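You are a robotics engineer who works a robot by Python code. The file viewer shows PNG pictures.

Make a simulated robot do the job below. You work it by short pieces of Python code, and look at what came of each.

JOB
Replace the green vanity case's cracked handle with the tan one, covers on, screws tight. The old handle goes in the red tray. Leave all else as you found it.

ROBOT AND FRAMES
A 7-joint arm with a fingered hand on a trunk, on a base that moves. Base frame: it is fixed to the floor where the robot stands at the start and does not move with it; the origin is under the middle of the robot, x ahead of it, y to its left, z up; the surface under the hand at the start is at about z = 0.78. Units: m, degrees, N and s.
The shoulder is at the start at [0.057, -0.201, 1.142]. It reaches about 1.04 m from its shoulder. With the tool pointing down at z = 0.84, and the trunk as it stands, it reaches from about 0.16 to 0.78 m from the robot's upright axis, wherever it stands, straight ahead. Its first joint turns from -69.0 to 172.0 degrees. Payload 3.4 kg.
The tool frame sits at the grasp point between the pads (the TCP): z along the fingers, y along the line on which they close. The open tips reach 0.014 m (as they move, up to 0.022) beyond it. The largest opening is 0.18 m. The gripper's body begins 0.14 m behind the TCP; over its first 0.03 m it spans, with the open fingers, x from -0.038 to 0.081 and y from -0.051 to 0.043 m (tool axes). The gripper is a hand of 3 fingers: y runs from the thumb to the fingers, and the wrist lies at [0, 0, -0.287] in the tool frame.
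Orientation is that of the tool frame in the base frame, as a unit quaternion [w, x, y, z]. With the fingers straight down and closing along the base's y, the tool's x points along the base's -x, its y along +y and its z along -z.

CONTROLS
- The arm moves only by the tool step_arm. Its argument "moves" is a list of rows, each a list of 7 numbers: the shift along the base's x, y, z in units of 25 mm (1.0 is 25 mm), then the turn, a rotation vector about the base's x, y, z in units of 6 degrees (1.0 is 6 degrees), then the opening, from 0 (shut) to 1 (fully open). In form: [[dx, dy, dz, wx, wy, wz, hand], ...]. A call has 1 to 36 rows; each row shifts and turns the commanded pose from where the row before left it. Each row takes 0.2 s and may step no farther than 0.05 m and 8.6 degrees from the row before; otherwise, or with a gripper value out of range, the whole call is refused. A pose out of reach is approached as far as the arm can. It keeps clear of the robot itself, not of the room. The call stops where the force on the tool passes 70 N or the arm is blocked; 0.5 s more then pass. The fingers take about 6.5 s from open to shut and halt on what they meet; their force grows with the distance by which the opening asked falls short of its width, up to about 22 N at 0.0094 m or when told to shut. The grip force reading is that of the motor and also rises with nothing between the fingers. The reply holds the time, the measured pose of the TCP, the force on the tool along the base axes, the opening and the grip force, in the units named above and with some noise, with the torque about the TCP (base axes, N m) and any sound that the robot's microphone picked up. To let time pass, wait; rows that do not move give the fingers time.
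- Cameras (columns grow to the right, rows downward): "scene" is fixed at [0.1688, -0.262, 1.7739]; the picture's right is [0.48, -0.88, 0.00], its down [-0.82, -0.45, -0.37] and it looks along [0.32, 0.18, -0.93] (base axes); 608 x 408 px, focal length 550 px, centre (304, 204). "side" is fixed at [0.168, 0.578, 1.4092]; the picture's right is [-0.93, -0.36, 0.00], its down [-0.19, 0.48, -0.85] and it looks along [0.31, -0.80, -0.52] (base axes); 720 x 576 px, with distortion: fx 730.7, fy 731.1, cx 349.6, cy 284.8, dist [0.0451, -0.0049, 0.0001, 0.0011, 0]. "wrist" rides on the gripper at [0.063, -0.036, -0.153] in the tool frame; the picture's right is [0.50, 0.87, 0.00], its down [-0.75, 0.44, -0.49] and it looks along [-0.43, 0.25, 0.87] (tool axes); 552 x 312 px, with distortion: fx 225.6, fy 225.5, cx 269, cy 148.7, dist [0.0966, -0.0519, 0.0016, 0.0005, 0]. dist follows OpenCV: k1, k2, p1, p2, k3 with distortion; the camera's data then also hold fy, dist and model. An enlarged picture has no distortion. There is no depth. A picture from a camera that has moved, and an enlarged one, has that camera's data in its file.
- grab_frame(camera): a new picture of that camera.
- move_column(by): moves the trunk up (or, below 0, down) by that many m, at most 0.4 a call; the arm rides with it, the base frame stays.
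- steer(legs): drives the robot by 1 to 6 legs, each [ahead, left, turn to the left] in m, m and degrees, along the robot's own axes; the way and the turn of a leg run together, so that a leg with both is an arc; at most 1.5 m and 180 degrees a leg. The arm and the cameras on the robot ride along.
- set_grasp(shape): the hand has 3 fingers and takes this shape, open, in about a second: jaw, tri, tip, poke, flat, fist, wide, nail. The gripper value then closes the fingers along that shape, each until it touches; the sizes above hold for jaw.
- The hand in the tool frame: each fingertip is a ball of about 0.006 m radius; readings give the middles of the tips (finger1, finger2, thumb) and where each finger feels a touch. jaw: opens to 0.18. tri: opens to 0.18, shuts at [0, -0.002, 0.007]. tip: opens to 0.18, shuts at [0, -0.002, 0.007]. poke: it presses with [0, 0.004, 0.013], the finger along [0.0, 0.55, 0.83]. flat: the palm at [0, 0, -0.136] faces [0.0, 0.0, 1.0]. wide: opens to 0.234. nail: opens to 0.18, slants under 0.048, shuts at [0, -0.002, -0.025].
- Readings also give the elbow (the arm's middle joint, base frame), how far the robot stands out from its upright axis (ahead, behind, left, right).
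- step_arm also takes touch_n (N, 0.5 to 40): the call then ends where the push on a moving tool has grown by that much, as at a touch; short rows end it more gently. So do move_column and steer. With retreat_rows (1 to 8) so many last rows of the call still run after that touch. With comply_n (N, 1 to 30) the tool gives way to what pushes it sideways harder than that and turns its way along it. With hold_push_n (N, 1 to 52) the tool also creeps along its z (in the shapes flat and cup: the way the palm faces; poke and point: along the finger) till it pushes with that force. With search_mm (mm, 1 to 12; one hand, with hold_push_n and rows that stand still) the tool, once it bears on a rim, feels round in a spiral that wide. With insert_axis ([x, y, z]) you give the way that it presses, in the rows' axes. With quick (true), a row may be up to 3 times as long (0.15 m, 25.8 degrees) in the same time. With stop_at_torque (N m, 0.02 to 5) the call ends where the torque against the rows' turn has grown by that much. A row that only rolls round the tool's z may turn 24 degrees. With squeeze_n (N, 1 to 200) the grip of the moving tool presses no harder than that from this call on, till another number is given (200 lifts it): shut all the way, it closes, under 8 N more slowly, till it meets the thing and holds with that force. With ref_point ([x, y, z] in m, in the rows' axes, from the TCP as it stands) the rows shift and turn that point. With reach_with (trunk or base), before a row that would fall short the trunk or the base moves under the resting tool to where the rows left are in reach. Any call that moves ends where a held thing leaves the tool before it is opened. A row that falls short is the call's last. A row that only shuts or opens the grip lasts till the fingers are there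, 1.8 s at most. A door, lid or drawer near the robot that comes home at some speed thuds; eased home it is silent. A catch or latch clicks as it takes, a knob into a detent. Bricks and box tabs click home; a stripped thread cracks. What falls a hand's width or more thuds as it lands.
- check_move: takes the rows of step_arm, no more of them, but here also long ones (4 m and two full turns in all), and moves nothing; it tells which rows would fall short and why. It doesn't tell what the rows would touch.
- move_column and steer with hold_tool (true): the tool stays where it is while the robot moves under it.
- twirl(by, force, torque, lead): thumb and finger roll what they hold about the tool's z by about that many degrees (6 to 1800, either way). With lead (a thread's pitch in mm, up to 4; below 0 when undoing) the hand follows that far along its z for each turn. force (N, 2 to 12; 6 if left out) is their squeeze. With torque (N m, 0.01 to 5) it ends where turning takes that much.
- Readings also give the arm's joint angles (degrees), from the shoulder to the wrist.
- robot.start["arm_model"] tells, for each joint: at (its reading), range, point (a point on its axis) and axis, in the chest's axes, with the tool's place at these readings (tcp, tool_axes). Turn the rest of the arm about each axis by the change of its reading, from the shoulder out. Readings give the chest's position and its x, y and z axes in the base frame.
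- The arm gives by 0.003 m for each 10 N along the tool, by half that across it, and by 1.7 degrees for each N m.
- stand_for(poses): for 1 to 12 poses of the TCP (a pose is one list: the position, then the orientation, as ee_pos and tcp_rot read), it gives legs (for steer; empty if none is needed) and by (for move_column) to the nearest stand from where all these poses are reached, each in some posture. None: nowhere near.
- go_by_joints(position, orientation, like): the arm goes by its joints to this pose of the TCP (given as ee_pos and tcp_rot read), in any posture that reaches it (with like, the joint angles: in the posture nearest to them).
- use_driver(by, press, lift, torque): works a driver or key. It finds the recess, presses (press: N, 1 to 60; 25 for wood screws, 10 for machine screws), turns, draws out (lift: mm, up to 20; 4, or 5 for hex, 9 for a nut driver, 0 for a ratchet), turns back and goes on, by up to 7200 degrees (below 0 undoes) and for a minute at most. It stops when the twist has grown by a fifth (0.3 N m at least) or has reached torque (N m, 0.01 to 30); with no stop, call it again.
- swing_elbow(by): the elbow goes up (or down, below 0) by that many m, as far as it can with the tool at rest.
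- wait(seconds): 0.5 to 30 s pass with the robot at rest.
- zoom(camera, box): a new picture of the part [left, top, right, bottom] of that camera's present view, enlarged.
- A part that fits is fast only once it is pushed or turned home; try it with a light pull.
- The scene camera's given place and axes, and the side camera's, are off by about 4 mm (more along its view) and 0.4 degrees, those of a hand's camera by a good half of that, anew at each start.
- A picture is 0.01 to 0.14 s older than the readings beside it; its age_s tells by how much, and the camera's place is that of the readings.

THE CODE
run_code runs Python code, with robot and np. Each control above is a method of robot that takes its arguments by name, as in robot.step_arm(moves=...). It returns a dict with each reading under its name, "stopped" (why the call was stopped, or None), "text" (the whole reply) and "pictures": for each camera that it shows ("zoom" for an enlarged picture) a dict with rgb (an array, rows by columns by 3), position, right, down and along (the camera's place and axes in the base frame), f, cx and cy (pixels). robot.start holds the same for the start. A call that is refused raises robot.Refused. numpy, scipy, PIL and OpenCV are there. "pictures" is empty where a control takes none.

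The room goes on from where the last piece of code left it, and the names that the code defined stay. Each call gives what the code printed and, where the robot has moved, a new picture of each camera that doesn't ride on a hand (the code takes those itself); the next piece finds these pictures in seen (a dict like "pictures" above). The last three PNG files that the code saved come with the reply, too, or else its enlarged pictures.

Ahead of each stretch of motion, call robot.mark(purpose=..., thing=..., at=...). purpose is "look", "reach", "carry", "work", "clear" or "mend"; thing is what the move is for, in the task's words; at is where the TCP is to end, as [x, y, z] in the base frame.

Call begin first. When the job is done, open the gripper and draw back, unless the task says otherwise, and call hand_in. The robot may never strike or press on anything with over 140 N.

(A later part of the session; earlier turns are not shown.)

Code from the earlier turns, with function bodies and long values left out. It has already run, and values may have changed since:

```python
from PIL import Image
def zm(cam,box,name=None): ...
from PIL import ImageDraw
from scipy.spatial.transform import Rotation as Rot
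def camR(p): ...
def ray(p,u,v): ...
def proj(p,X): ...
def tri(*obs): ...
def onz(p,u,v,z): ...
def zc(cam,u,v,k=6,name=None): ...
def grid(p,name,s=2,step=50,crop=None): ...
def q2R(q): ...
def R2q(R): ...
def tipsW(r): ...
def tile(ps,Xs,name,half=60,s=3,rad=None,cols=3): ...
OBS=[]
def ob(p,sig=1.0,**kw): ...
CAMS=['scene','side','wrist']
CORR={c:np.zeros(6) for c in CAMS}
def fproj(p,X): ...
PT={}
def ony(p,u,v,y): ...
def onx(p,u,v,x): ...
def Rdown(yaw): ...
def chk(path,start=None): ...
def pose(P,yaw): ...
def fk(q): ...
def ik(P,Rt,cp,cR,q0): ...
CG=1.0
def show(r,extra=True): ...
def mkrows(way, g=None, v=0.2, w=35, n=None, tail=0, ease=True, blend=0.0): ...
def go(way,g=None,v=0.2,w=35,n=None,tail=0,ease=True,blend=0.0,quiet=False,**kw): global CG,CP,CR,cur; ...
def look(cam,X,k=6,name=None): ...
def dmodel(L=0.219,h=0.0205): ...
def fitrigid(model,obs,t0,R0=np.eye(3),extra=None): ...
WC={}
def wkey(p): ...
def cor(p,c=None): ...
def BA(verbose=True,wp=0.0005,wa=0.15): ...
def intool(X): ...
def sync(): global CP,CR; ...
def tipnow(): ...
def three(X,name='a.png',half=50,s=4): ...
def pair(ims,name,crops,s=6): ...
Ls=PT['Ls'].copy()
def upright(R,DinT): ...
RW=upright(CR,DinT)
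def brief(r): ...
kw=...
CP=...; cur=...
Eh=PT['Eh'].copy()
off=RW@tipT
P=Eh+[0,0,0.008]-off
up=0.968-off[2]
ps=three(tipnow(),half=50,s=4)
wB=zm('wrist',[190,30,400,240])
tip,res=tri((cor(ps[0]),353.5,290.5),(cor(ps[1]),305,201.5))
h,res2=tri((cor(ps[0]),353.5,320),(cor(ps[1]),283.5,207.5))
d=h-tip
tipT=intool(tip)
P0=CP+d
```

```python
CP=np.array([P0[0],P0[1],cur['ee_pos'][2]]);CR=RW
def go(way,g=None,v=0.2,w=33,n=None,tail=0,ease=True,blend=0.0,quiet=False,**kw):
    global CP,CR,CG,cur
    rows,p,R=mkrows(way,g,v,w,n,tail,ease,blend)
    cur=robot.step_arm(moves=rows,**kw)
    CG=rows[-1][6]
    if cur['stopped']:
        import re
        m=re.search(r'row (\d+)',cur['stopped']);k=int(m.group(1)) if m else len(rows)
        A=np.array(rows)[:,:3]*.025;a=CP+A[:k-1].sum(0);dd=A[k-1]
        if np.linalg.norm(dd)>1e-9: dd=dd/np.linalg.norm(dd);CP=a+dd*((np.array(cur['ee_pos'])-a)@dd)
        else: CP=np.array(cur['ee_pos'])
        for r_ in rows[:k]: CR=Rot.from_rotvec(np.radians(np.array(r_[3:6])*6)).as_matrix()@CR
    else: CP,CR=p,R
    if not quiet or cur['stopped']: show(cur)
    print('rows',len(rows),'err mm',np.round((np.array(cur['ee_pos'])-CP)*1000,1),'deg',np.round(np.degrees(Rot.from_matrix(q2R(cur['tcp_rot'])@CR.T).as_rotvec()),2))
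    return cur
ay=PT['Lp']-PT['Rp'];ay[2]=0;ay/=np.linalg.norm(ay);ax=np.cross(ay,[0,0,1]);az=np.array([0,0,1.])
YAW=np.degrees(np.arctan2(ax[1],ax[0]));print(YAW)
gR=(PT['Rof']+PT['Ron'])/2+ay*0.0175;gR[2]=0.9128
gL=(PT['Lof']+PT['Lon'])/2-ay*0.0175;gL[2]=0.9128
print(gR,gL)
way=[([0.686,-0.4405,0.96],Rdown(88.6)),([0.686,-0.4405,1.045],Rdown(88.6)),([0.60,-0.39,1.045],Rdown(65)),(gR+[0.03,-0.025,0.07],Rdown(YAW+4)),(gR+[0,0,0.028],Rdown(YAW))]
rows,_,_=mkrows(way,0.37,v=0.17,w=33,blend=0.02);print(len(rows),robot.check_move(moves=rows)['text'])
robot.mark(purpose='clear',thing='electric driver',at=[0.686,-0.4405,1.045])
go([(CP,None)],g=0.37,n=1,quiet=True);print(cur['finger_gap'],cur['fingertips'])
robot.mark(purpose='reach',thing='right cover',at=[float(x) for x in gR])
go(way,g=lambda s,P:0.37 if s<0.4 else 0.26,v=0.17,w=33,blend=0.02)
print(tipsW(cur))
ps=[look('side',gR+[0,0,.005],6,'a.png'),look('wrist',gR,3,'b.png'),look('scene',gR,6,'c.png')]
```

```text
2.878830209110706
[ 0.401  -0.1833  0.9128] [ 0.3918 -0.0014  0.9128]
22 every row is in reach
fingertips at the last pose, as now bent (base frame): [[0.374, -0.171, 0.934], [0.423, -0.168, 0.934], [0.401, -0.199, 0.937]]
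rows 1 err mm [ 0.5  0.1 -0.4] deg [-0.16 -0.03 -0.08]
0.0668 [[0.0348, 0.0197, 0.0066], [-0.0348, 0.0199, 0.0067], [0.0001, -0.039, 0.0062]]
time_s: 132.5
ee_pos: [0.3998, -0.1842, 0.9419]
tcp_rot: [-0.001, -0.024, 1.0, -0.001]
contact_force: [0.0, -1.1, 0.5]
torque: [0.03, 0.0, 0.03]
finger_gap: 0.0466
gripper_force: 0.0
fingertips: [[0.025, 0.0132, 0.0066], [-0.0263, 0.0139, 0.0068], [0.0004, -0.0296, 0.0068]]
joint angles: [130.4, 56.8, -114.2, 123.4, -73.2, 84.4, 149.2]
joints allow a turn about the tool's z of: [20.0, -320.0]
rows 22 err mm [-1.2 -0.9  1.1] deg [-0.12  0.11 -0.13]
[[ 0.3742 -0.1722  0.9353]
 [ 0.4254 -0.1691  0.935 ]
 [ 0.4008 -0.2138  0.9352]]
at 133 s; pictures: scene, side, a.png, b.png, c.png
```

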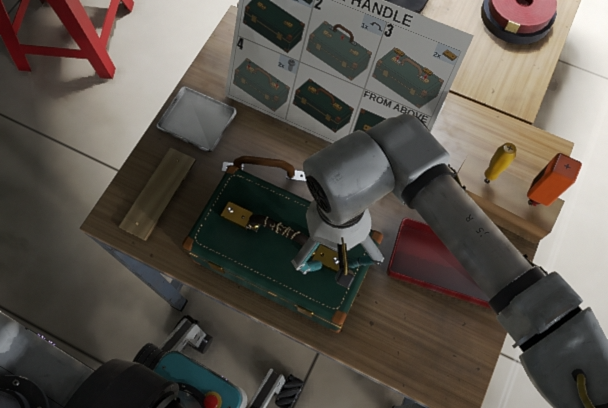

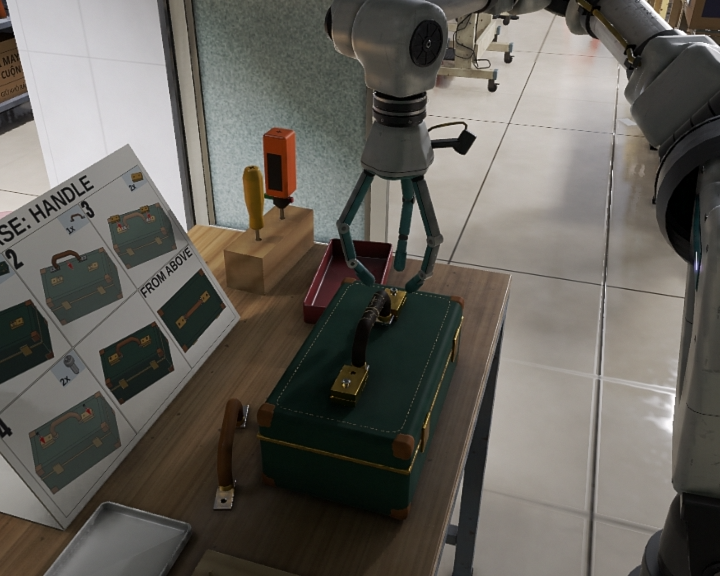

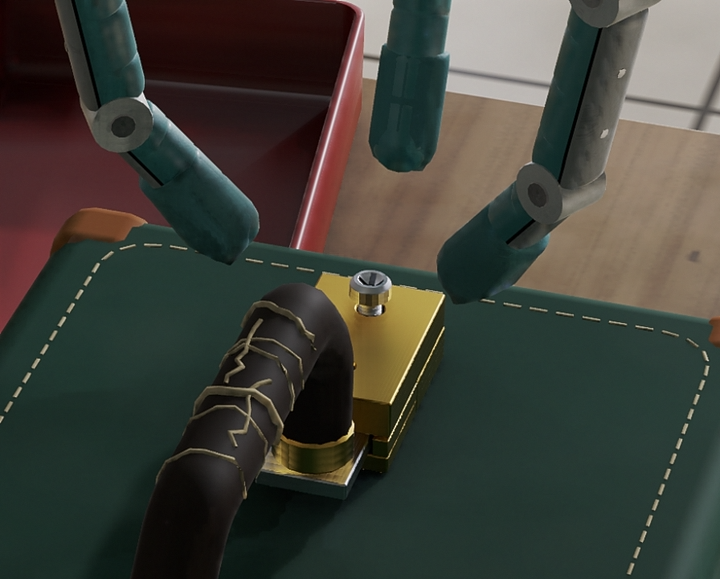

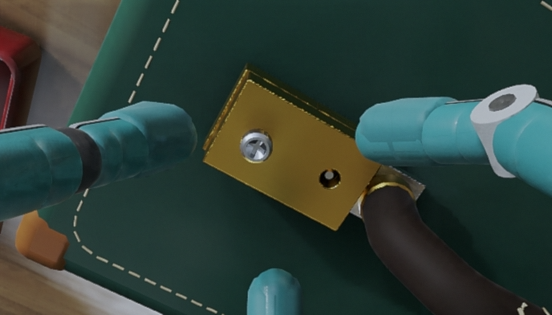

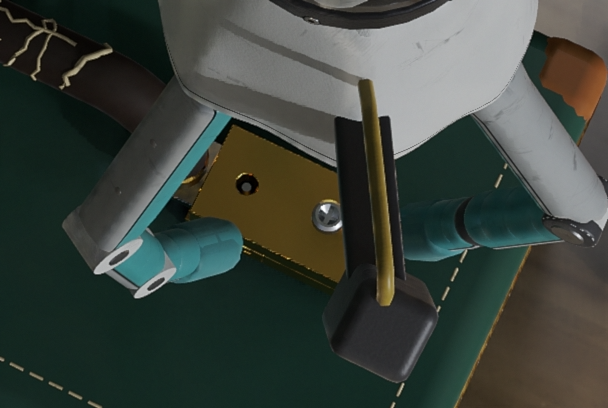

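```python
def overlay(p,Xs,name,s=2,crop=None,rad=None,step=40):
    grid(p,name,s,step,crop);im=Image.open(name);d=ImageDraw.Draw(im);q=cor(p);x0,y0=crop[:2] if crop else (0,0)
    for i,X in enumerate(Xs):
        u,v=fproj(q,np.array(X));A,B=(u-x0+.5)*s,(v-y0+.5)*s
        d.line([A-4,B,A+4,B],fill=(255,0,0));d.line([A,B-4,A,B+4],fill=(255,0,0))
        if rad and rad[i]:
            r=rad[i]*q['f']/((X-q['position'])@q['along'])*s; d.ellipse([A-r,B-r,A+r,B+r],outline=(255,0,0))
    im.save(name)
Xs=list(tipsW(cur))+[PT[k] for k in['Rof','Ron','Rin','Rif','Rp']];rad=[.006]*3+[0]*5
w3=look('wrist',gR+ay*.005-[0,0,.004],5);w3['grp']='w3'
overlay(ps[0],Xs,'a.png',2.5,(130,80,570,450),rad);overlay(w3,Xs,'b.png',2.5,None,rad)
```

```text
at 133 s; pictures: a.png, b.png
```

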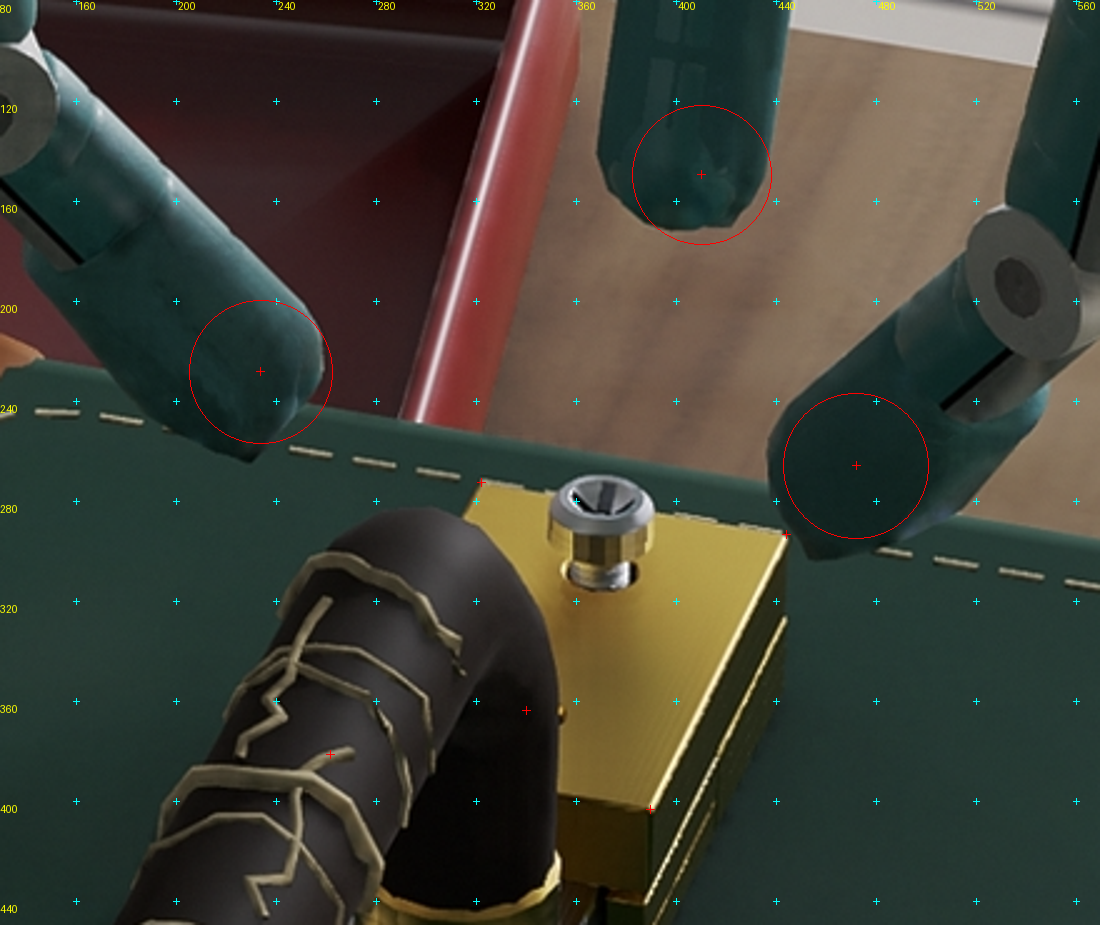

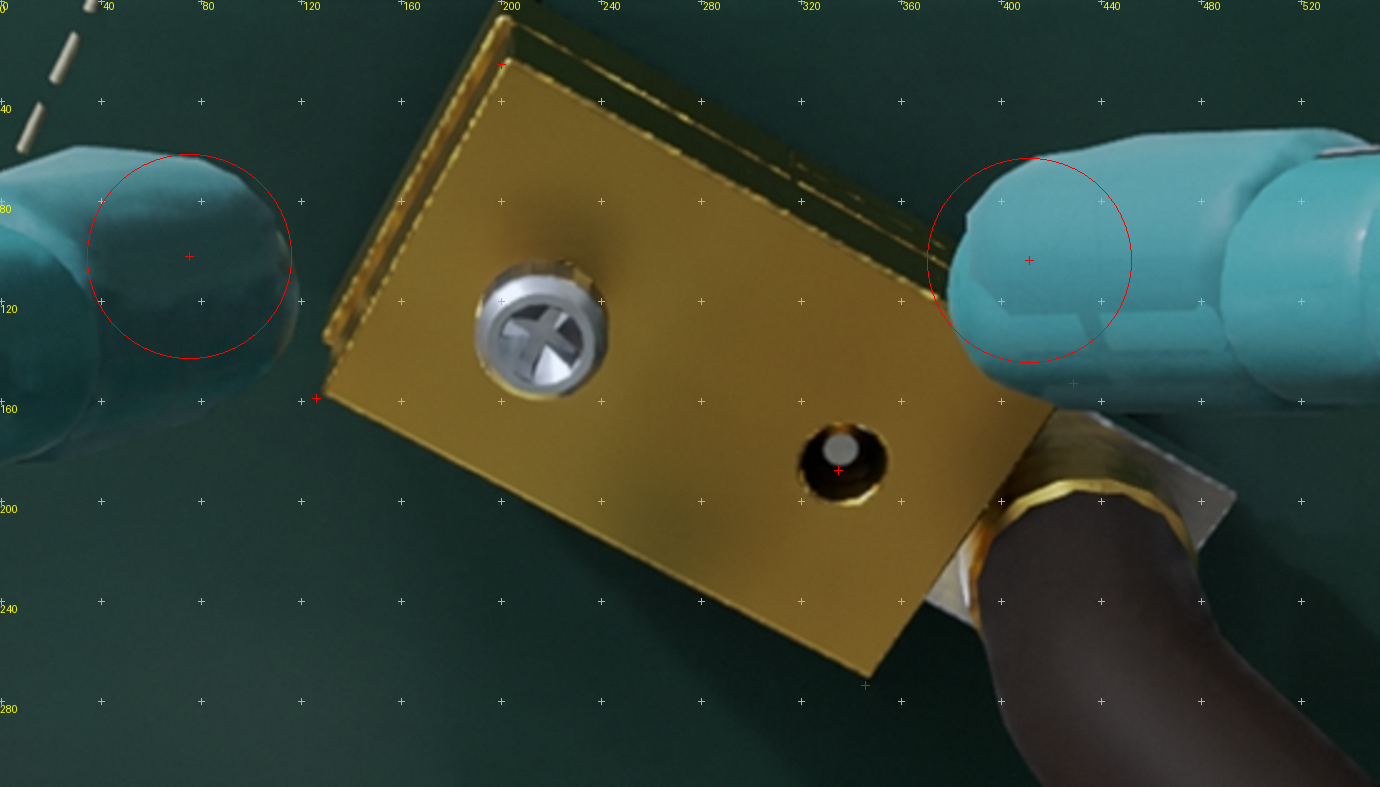

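```python
go([(gR+[0,0,-0.0005],None)],v=0.06,quiet=True);print(tipsW(cur))
go([(CP,None)],g=0.0,n=1,tail=2,squeeze_n=9)
print(tipsW(cur))
ps=[look('side',gR+[0,0,.005],6,'a.png'),look('wrist',gR+ay*.005-[0,0,.004],4,'b.png')]
```

```text
rows 3 err mm [-0.9 -0.5  1.6] deg [-0.12  0.11 -0.13]
[[ 0.3745 -0.1718  0.9073]
 [ 0.4257 -0.1687  0.907 ]
 [ 0.4011 -0.2134  0.9072]]
time_s: 135.3
ee_pos: [0.4002, -0.1838, 0.9137]
tcp_rot: [-0.001, -0.024, 1.0, -0.001]
contact_force: [1.1, -2.1, 0.3]
mean force: [-0.18, -0.76, 0.02]
torque: [0.0, 0.01, 0.02]
finger_gap: 0.0294
gripper_force: 7.0
fingertips: [[0.0182, 0.0097, 0.0077], [-0.0183, 0.0094, 0.0071], [0.0, -0.0199, 0.0073]]
touch: [[0.014, 0.0095, 0.0079], [-0.0144, 0.0093, 0.0071], [-0.0002, -0.0156, 0.0079]]
joint angles: [127.3, 56.9, -115.4, 124.3, -76.7, 81.9, 150.1]
joints allow a turn about the tool's z of: [20.0, -320.0]
rows 3 err mm [-0.8 -0.5  1.4] deg [-0.12  0.11 -0.13]
[[ 0.3815 -0.175   0.906 ]
 [ 0.418  -0.1735  0.9065]
 [ 0.4011 -0.2037  0.9064]]
at 135 s; pictures: scene, side, a.png, b.png
```

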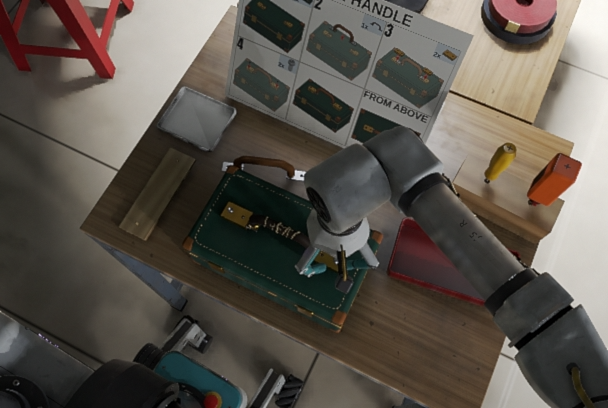

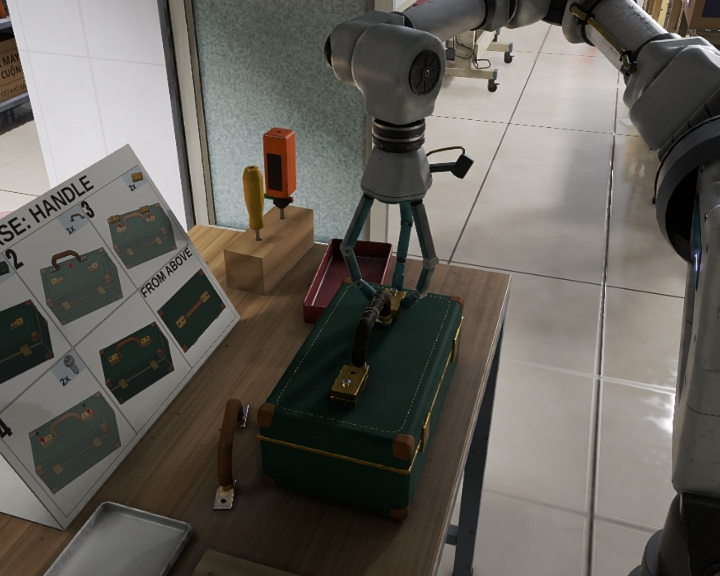

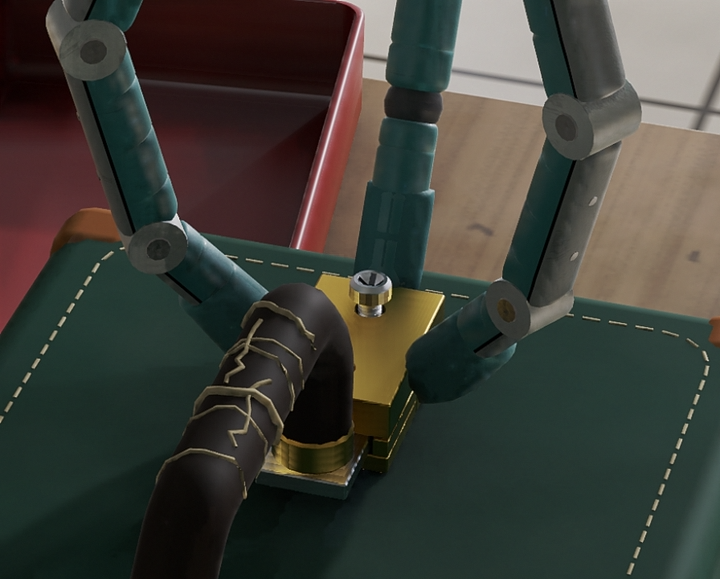

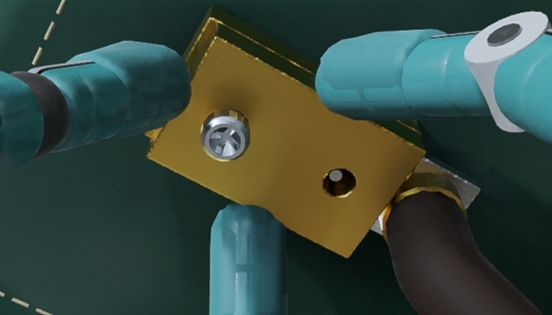

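```python
refR=dict(CP=CP.copy(),ee=np.array(cur['ee_pos']),R=q2R(cur['tcp_rot']),pic=ps[1])
pkR=CP-ax*0.056-ay*0.008+[0,0,-0.0075]
robot.mark(purpose='carry',thing='right cover with its screw, to lie on the lid',at=[float(x) for x in pkR])
go([(CP+[0,0,0.016],None)],v=0.025,ease=False,touch_n=6)
ps=[look('side',gR+[0,0,.005],6,'a.png'),look('wrist',gR+ay*.005+[0,0,.008],4,'b.png')]
```

```text
time_s: 136.6
ee_pos: [0.4013, -0.1843, 0.9286]
tcp_rot: [-0.001, -0.024, 1.0, -0.001]
contact_force: [-0.4, -0.4, -0.6]
torque: [-0.04, 0.02, 0.0]
finger_gap: 0.028
gripper_force: 8.6
fingertips: [[0.0185, 0.0103, 0.0076], [-0.0183, 0.0094, 0.0071], [0.0007, -0.0184, 0.0073]]
touch: [[0.014, 0.0099, 0.0065], [-0.0136, 0.0087, 0.007], [0.0007, -0.0133, 0.0073]]
joint angles: [128.4, 56.8, -114.2, 123.9, -75.0, 83.4, 149.8]
joints allow a turn about the tool's z of: [20.0, -320.0]
rows 4 err mm [ 0.3 -1.   0.3] deg [-0.12  0.11 -0.13]
at 137 s; pictures: scene, side, a.png, b.png
```

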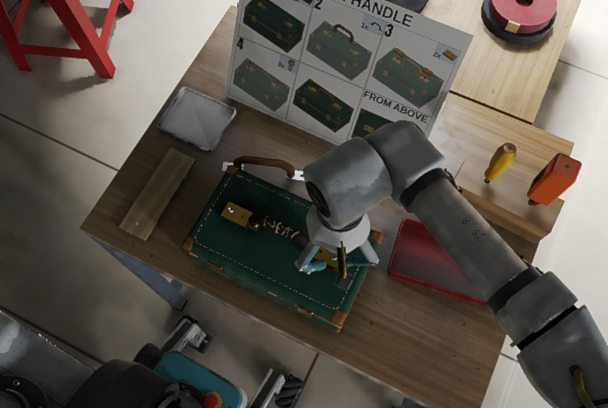

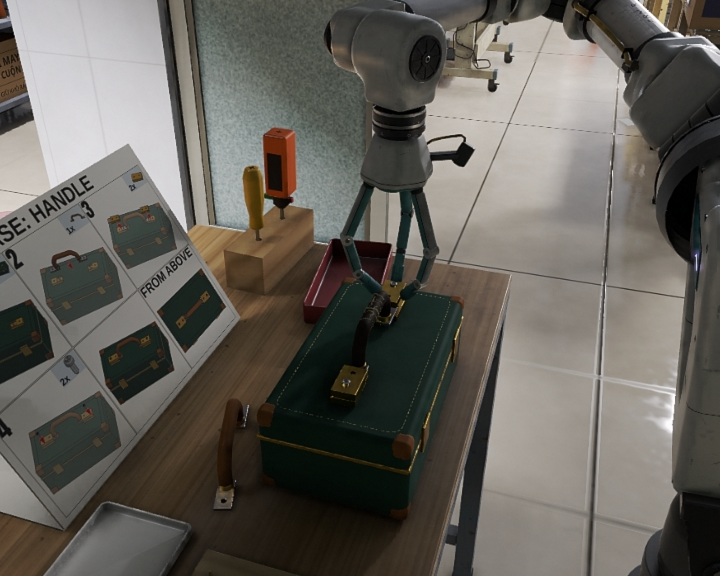

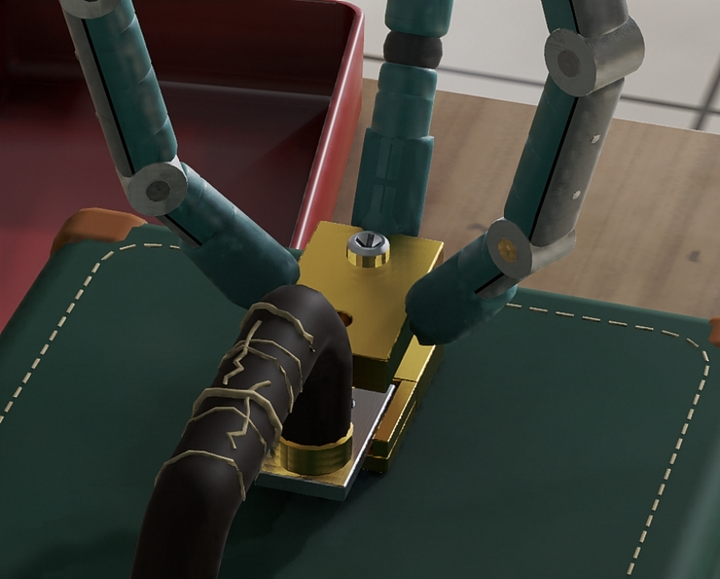

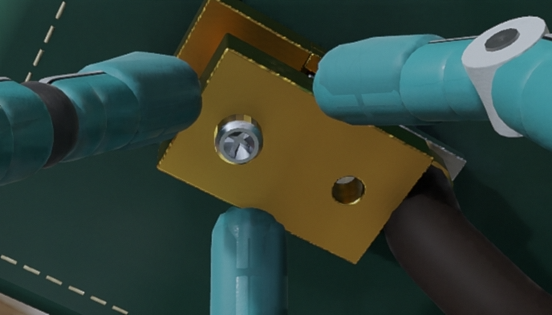

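```python
z_=CP[2]
go([(CP-ax*0.012-ay*0.006,None),([pkR[0]+0.006,pkR[1],z_],None),(pkR+[0,0,0.006],None)],v=0.07,blend=0.006,quiet=True)
go([(pkR+[0,0,-0.004],None)],v=0.012,ease=False,touch_n=2.5)
ps=[look('side',CP,6,'a.png'),look('wrist',CP+ay*.005+[0,0,-.005],4,'b.png')]
```

```text
rows 7 err mm [ 0.  -1.5  0.7] deg [-0.11 -0.   -0.13]
time_s: 140.2
ee_pos: [0.3458, -0.1948, 0.9042]
tcp_rot: [-0.001, -0.024, 1.0, 0.0]
contact_force: [-0.8, -0.8, 0.5]
torque: [0.0, 0.06, 0.02]
finger_gap: 0.0278
gripper_force: 8.9
fingertips: [[0.0176, 0.0111, 0.0066], [-0.0162, 0.0113, 0.0069], [-0.0003, -0.0168, 0.0062]]
touch: [[0.0145, 0.0109, 0.0067], [-0.0139, 0.0105, 0.0069], [0.0002, -0.013, 0.0072]]
joint angles: [128.2, 62.4, -115.7, 133.7, -78.4, 82.4, 154.6]
joints allow a turn about the tool's z of: [20.0, -320.0]
stopped in row 5: the force on the tool changed by as much as was asked; the commanded pose now lies on the row's line, as far along as the tool got
rows 5 err mm [ 0.3 -0.7  0. ] deg [-0.    0.11 -0.13]
at 140 s; pictures: scene, side, a.png, b.png
```

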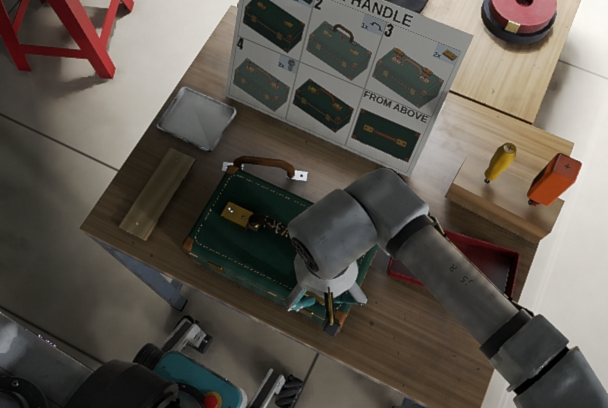

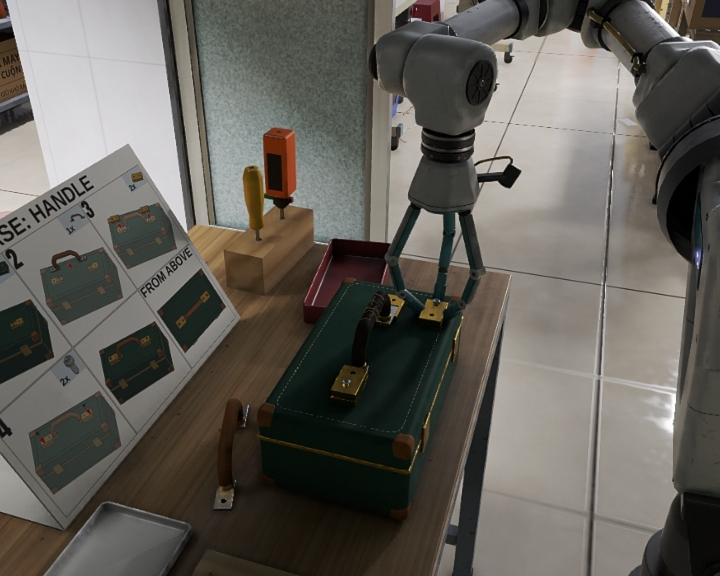

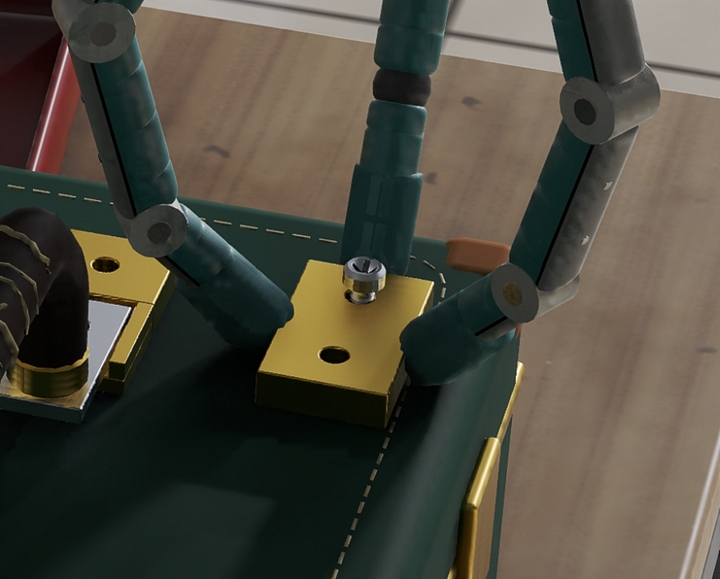

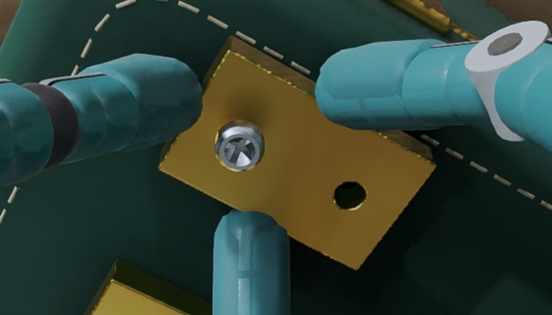

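```python
parkR=dict(CP=CP.copy(),ee=np.array(cur['ee_pos']))
robot.mark(purpose='clear',thing='right cover',at=[float(x) for x in CP+[0,0,0.03]])
go([(CP,None)],g=0.26,n=1,quiet=True);print(cur['finger_gap'])
way=[(CP+[0,0,0.028],None),([0.345,-0.165,0.975],Rdown(YAW+40)),([0.385,-0.01,0.98],Rdown(YAW+150)),(gL+[0,0,0.052],Rdown(YAW+177)),(gL+[0,0,0.028],Rdown(YAW+180))]
rows,_,_=mkrows(way,0.26,v=0.12,w=42,blend=0.008);print(len(rows),robot.check_move(moves=rows)['text'])
robot.mark(purpose='reach',thing='left cover',at=[float(x) for x in gL])
go(way,v=0.12,w=42,blend=0.008)
Xs=list(tipsW(cur))+[PT[k] for k in['Lof','Lon','Lin','Lif','Lp']];rad=[.006]*3+[0]*5
w4=look('wrist',gL-ay*.005-[0,0,.004],5);w4['grp']='w4'
overlay(look('side',gL+[0,0,.01],6),Xs,'a.png',1.5,None,rad);overlay(w4,Xs,'b.png',2.5,None,rad)
look('side',parkR['CP']+ax*.025,6,'c.png');
```

```text
rows 1 err mm [-0.8 -1.5 -0.2] deg [-0.12  0.11 -0.13]
0.0491
30 every row is in reach
fingertips at the last pose, as now bent (base frame): [[0.418, -0.015, 0.934], [0.365, -0.018, 0.934], [0.39, 0.027, 0.934]]
time_s: 147.7
ee_pos: [0.3922, -0.0008, 0.9418]
tcp_rot: [-0.003, 1.0, 0.022, 0.0]
contact_force: [-0.4, -0.6, -0.2]
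torque: [-0.02, 0.01, 0.01]
finger_gap: 0.0486
gripper_force: 0.1
fingertips: [[0.026, 0.0151, 0.0062], [-0.0258, 0.0145, 0.007], [0.0003, -0.0298, 0.0067]]
joint angles: [111.6, 28.4, -92.7, 114.8, -76.6, 88.5, -6.6]
joints allow a turn about the tool's z of: [210.0, -160.0]
rows 30 err mm [0.4 0.6 1. ] deg [ 0.34  0.01 -0.36]
at 148 s; pictures: scene, side, a.png, b.png, c.png
```

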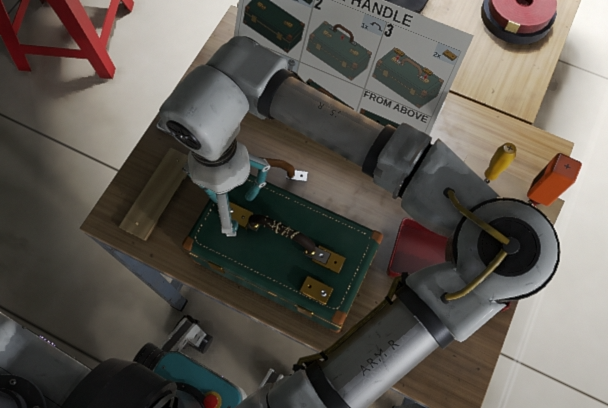

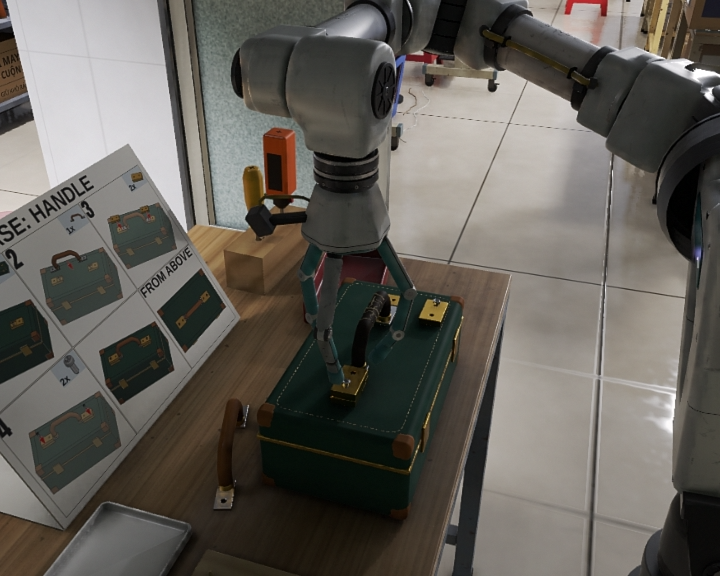

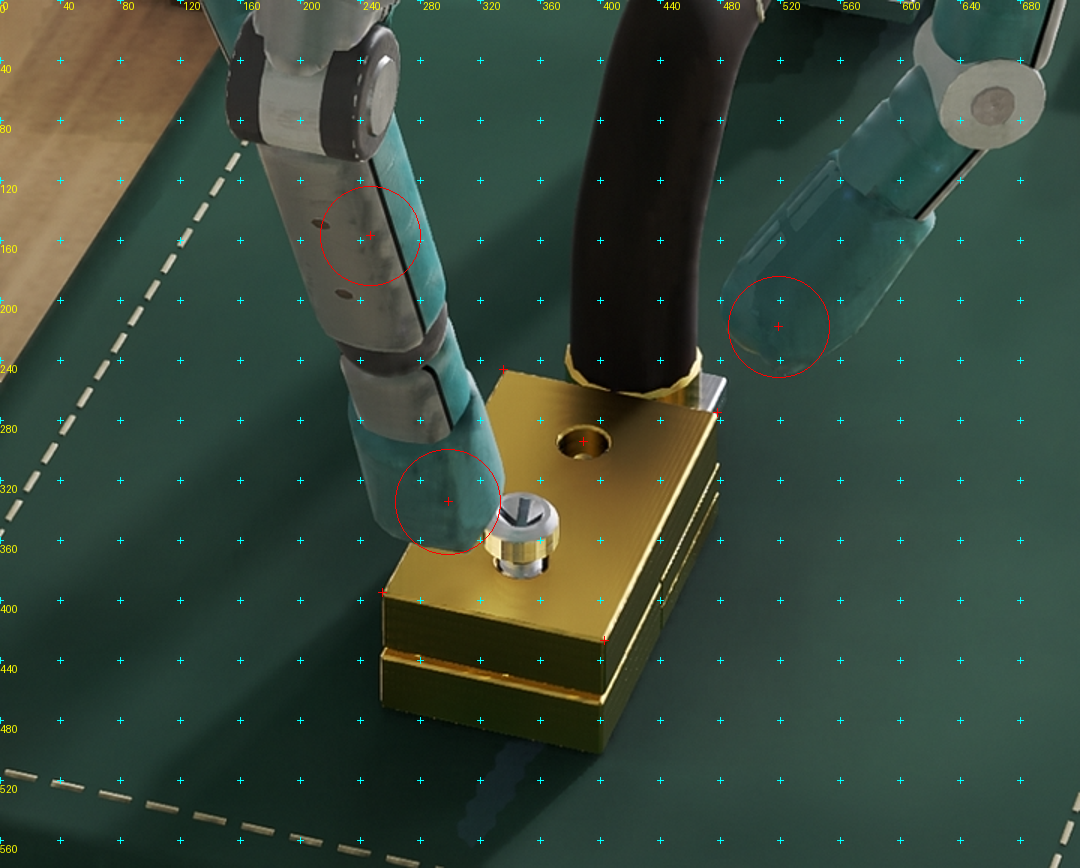

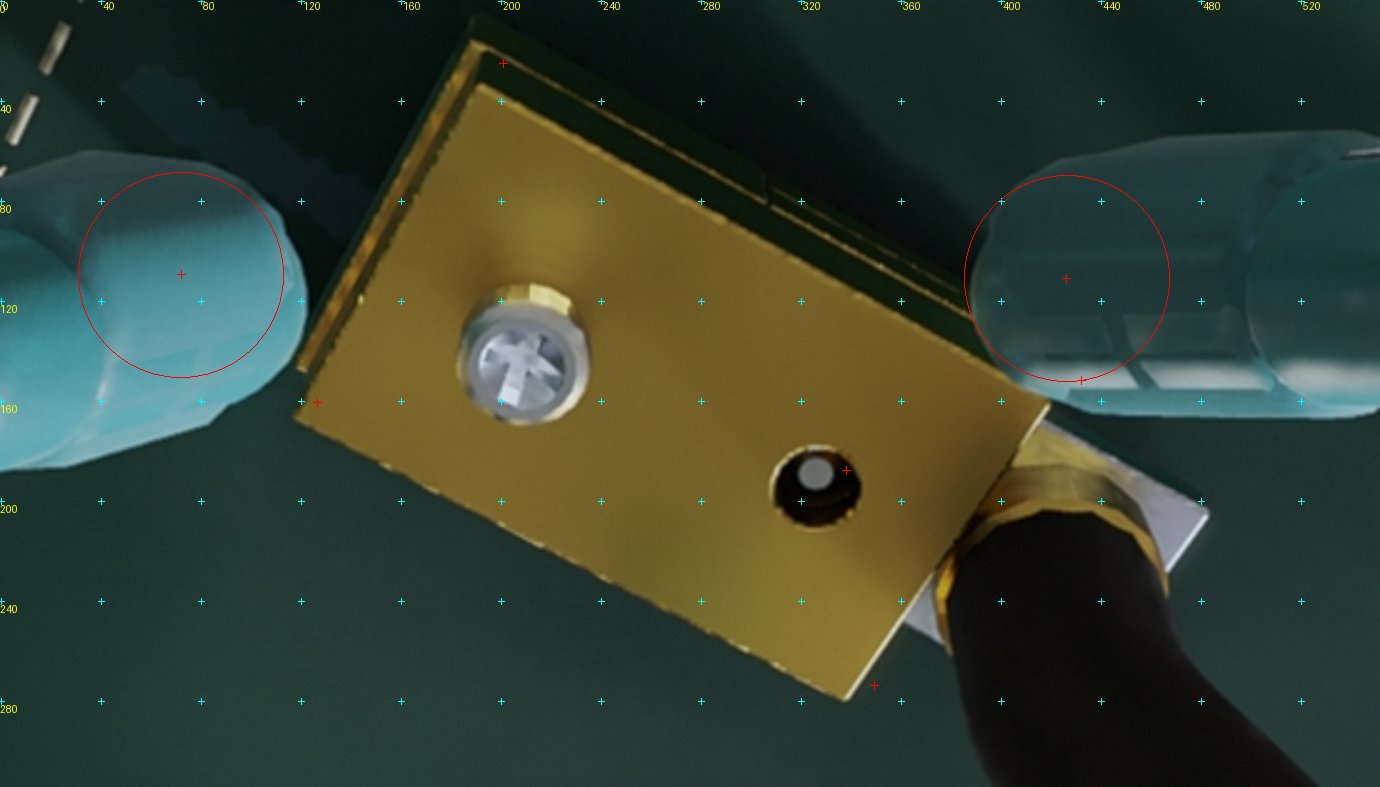

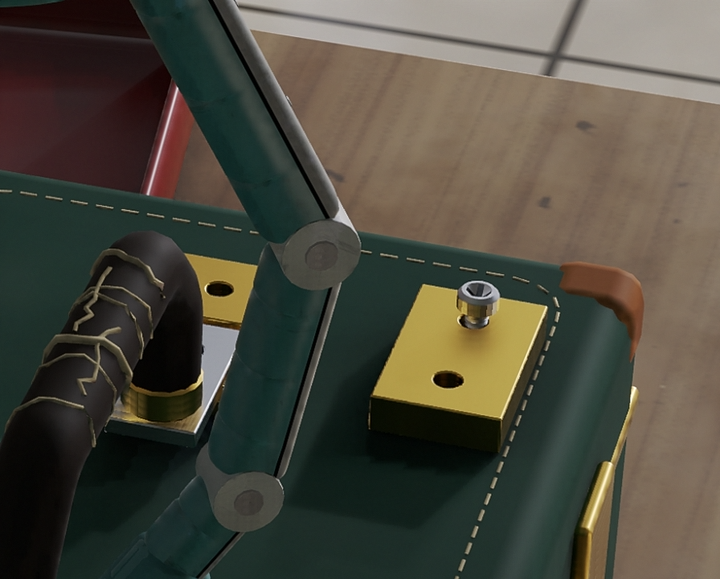

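```python
ob(w3,1.5,Ron=(203,23),Rof=(128.5,156.5),Rif=(347.5,270.5),Rp=(336.5,185.5))
ob(w4,1.5,Lof=(191.5,33),Lon=(117,166.5),Lin=(338,280),Lif=(419.5,162),Rp=(325.5,194.5))
old={k:PT[k].copy() for k in['Lp','Rp','Eh']};BA(False);print({k:np.round((PT[k]-old[k])*1000,1) for k in old},CORR['wrist']*1000,{k:np.round(v*1000,1) for k,v in WC.items()})
go([(gL+[-0.0014,0.0002,-0.0008],None)],v=0.06,quiet=True);print(tipsW(cur))
go([(CP,None)],g=0.0,n=1,tail=2,squeeze_n=9)
refL=dict(CP=CP.copy(),ee=np.array(cur['ee_pos']),R=q2R(cur['tcp_rot']),pic=look('wrist',gL-ay*.005-[0,0,.004],4,'a.png'))
pkL=CP-ax*0.052+ay*0.008+[0,0,-0.0075]
if all(t is not None for t in cur['touch']) and 0.025<cur['finger_gap']<0.033:
    robot.mark(purpose='carry',thing='left cover with its screw, to lie on the lid',at=[float(x) for x in pkL])
    go([(CP+[0,0,0.016],None)],v=0.025,ease=False,touch_n=6)
ps=[look('side',gL+[0,0,.005],6,'b.png'),look('wrist',gL-ay*.005+[0,0,.008],4,'c.png')]
```

```text
cost 20230.4
{'Lp': array([  0.4, -11. ,  -4.1]), 'Rp': array([   8.6,   29.4, -109.7]), 'Eh': array([  7.8, -36.9, -36.9])} [-30.1657  18.9189 -13.5278  72.9397  92.4194  41.0606] {'w0': array([  0.6,   2.2,   3.6,   9.8, -71.4,  -0.4]), 'w1': array([ 6.5,  1. , -0.1, 34.9, -3.2, 41. ]), 'w2': array([-0.4, -0.2, -0. ,  1.8, -2.4, -4.2]), 'w3': array([-1.6, -1.5,  0.6, 31.3, 13.6, -4.1]), 'w4': array([ -8.5,   0.6,  -4.5,  -4.9, 155.9,   8.8])}
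rows 4 err mm [0.  0.6 0.7] deg [ 0.34  0.12 -0.36]
[[ 0.417  -0.0145  0.9064]
 [ 0.3652 -0.0162  0.9057]
 [ 0.3894  0.0292  0.9062]]
time_s: 150.9
ee_pos: [0.3905, -0.0003, 0.9126]
tcp_rot: [-0.003, 1.0, 0.022, 0.0]
contact_force: [0.1, 0.4, 0.6]
mean force: [-0.21, 0.33, 0.11]
torque: [0.01, 0.01, 0.0]
finger_gap: 0.0325
gripper_force: 9.3
fingertips: [[0.0177, 0.0094, 0.0079], [-0.0181, 0.0086, 0.0073], [0.0002, -0.022, 0.0076]]
touch: [[0.0133, 0.0093, 0.0077], [-0.0136, 0.0088, 0.0068], [0.0, -0.0183, 0.0067]]
joint angles: [109.0, 28.3, -94.4, 116.0, -79.9, 86.5, -5.5]
joints allow a turn about the tool's z of: [210.0, -160.0]
rows 3 err mm [0.1 0.9 0.6] deg [ 0.34  0.01 -0.36]
time_s: 152.2
ee_pos: [0.3913, -0.0015, 0.9274]
tcp_rot: [-0.003, 1.0, 0.021, 0.0]
contact_force: [-0.2, 0.8, -0.6]
torque: [0.06, -0.01, -0.03]
finger_gap: 0.0324
gripper_force: 8.6
fingertips: [[0.018, 0.0102, 0.0074], [-0.0183, 0.0106, 0.0071], [0.0003, -0.0208, 0.006]]
touch: [[0.014, 0.0102, 0.0067], [-0.0139, 0.0098, 0.0071], [-0.0001, -0.0168, 0.0059]]
joint angles: [110.2, 28.4, -93.2, 115.5, -78.1, 87.8, -5.9]
joints allow a turn about the tool's z of: [210.0, -160.0]
rows 4 err mm [ 0.9 -0.3 -0.6] deg [ 0.34  0.01 -0.47]
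at 152 s; pictures: scene, side, a.png, b.png, c.png
```

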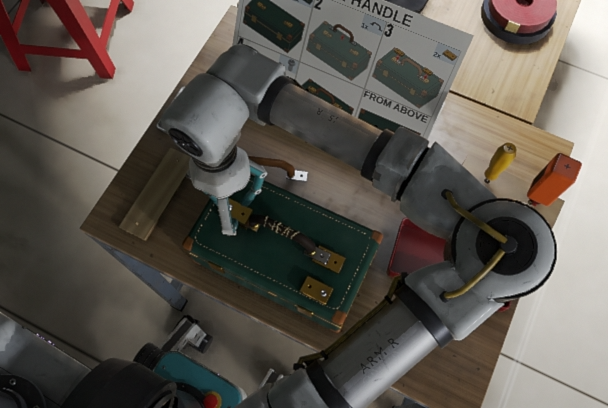

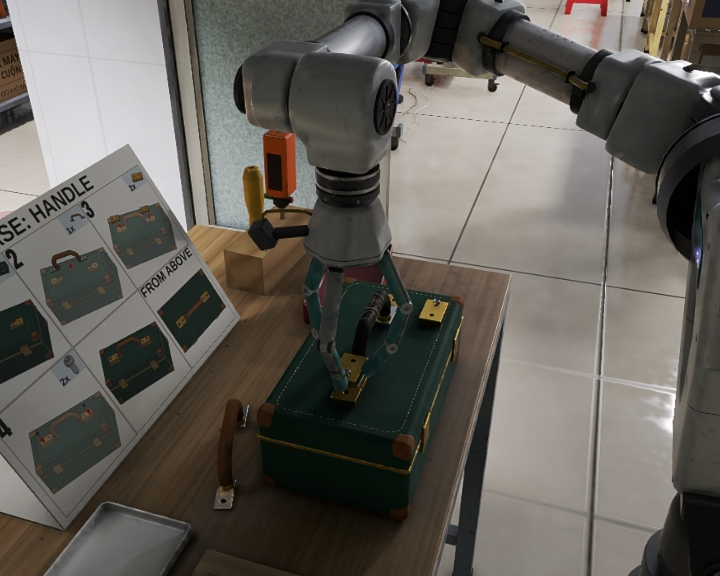

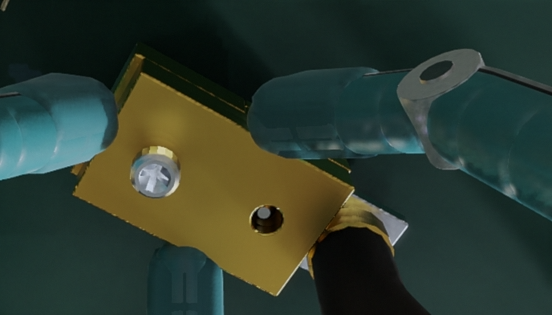

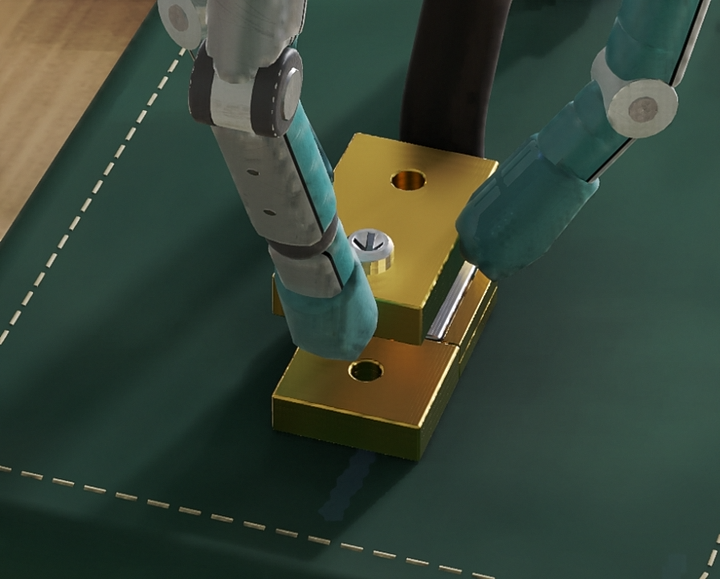

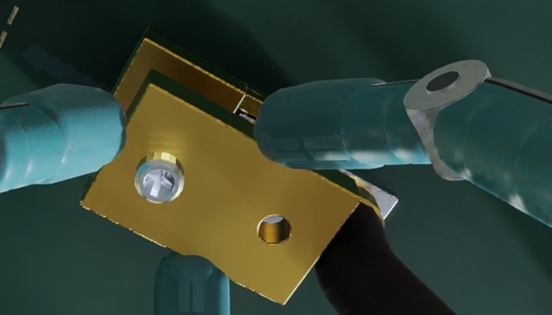

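```python
OBS[:]=[(('Lp',)+o[1:] if (o[0]=='Rp' and o[1] is w4) else o) for o in OBS]
for c_ in CAMS: CORR[c_]=np.zeros(6)
WC.clear();BA(True,wp=0.0006,wa=0.15);print({k:np.round((PT[k]-old[k])*1000,1) for k in old})
z_=CP[2]
go([(CP-ax*0.012+ay*0.006,None),([pkL[0]+0.006,pkL[1],z_],None),(pkL+[0,0,0.005],None)],v=0.07,blend=0.006,quiet=True)
go([(pkL+[0,0,-0.004],None)],v=0.012,ease=False,touch_n=2.5)
ps=[look('side',CP,6,'a.png'),look('wrist',CP-ay*.005+[0,0,-.005],4,'b.png')]
mid=(PT['Lp']+PT['Rp'])/2
sM=look('scene',mid+[0,0,0.03],6);grid(sM,'c.png',2,40)
```

```text
cost 14.7
scene [ 0.4  0.2 -2.1] [-0.23 -0.25 -0.35]
side [ 1.  -0.9 -1.6] [-0.08 -0.01 -0.14]
wrist [ 1.1 -0.5  1. ] [ 0.05  0.02 -0.06]
w0 [0.1 0.1 0.1] [-0.    0.02  0.03]
w1 [0.4 0.1 0.1] [0.   0.08 0.01]
w2 [-0.5  0.1  0.1] [-0.01 -0.15 -0.03]
w3 [-0.2  0.  -0.1] [-0.01 -0.03  0.  ]
w4 [ 0.4 -0.3 -0.2] [ 0.07  0.1  -0.08]
Bfl [ 0.721  -0.3045  0.8514] sd mm [1.1 1.1 1.3] res [0.5, 0.7]
Bnl [ 0.6519 -0.3043  0.8513] sd mm [0.9 1.  1.3] res [0.4, 0.4]
Eh [ 0.6838 -0.4425  0.8512] sd mm [1.1 1.3 1.3] res [0.3, 0.4]
Et [ 0.6847 -0.4416  1.0077] sd mm [0.7 0.7 1. ] res [0.4, 0.5, 0.1]
Lif [ 0.4061 -0.0283  0.9084] sd mm [0.5 0.6 1. ] res [0.8, 0.6, 1.2]
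Lin [ 0.3785 -0.0299  0.9083] sd mm [0.5 0.6 1. ] res [0.7, 0.5, 0.2]
Lof [0.4039 0.0171 0.9084] sd mm [0.5 0.6 1. ] res [0.4, 0.2, 0.3, 0.5]
Lon [0.3762 0.0158 0.9084] sd mm [0.5 0.6 1. ] res [0.2, 0.2, 0.3, 0.6]
Lp [ 0.3918 -0.0183  0.9084] sd mm [0.5 0.6 1. ] res [0.5, 0.2, 0.6]
Ls [0.3905 0.0055 0.9125] sd mm [0.5 0.6 1. ] res [0.1, 0.1, 0.0]
Mh [ 0.6857 -0.3573  0.8513] sd mm [1.  1.1 1.4] res [0.4, 0.2]
Mt [ 0.6876 -0.3533  0.9779] sd mm [0.7 0.7 1. ] res [0.3, 0.2, 0.6]
Rif [ 0.4126 -0.1542  0.9084] sd mm [0.5 0.5 1. ] res [0.2, 0.6, 0.1, 0.4]
Rin [ 0.385  -0.1557  0.9085] sd mm [0.4 0.5 1. ] res [0.7, 0.6, 0.3, 0.1]
Rof [ 0.4148 -0.1999  0.9084] sd mm [0.4 0.4 1. ] res [0.2, 0.4, 0.4, 0.1, 0.2]
Ron [ 0.3874 -0.2013  0.9084] sd mm [0.4 0.4 1. ] res [0.1, 0.4, 0.5, 0.1, 0.2]
Rp [ 0.3993 -0.166   0.9089] sd mm [0.5 0.5 1.2] res [0.1, 0.3, 0.4, 0.1]
Rs [ 0.4006 -0.19    0.9125] sd mm [0.4 0.4 1. ] res [0.8, 0.2, 0.6, 0.2, 0.6]
Tin [ 0.5341 -0.0151  0.7852] sd mm [0.7 0.7 1.3] res [0.0, 0.0]
Ton [ 0.549  -0.0525  0.7854] sd mm [0.7 0.7 1.3] res [0.2, 0.2]
Wc [0.4808 0.1631 0.7888] sd mm [0.9 1.  1.5] res [0.5, 0.2]
Wp1 [0.4598 0.1907 0.7995] sd mm [0.8 1.  1.4] res [0.5, 0.2]
{'Lp': array([-0.9,  0.5,  0. ]), 'Rp': array([-0.8,  0.1, -0. ]), 'Eh': array([-0.4, -0. , -0.3])}
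rows 6 err mm [0.7 0.3 0.3] deg [ 0.34  0.01 -0.36]
time_s: 155.4
ee_pos: [0.3389, 0.0041, 0.9046]
tcp_rot: [-0.003, 1.0, 0.022, 0.0]
contact_force: [-0.4, 1.0, 0.0]
torque: [0.02, -0.02, 0.01]
finger_gap: 0.0333
gripper_force: 8.7
fingertips: [[0.0181, 0.0106, 0.0062], [-0.0169, 0.012, 0.0067], [-0.0007, -0.0203, 0.0057]]
touch: [[0.0138, 0.0115, 0.0073], [-0.0144, 0.0116, 0.007], [-0.0003, -0.0158, 0.0061]]
joint angles: [110.1, 26.2, -94.6, 123.2, -79.7, 84.6, 3.6]
joints allow a turn about the tool's z of: [200.0, -170.0]
stopped in row 4: the force on the tool changed by as much as was asked; the commanded pose now lies on the row's line, as far along as the tool got
rows 4 err mm [ 0.9 -0.1  0. ] deg [ 0.34  0.01 -0.36]
at 156 s; pictures: scene, side, a.png, b.png, c.png
```

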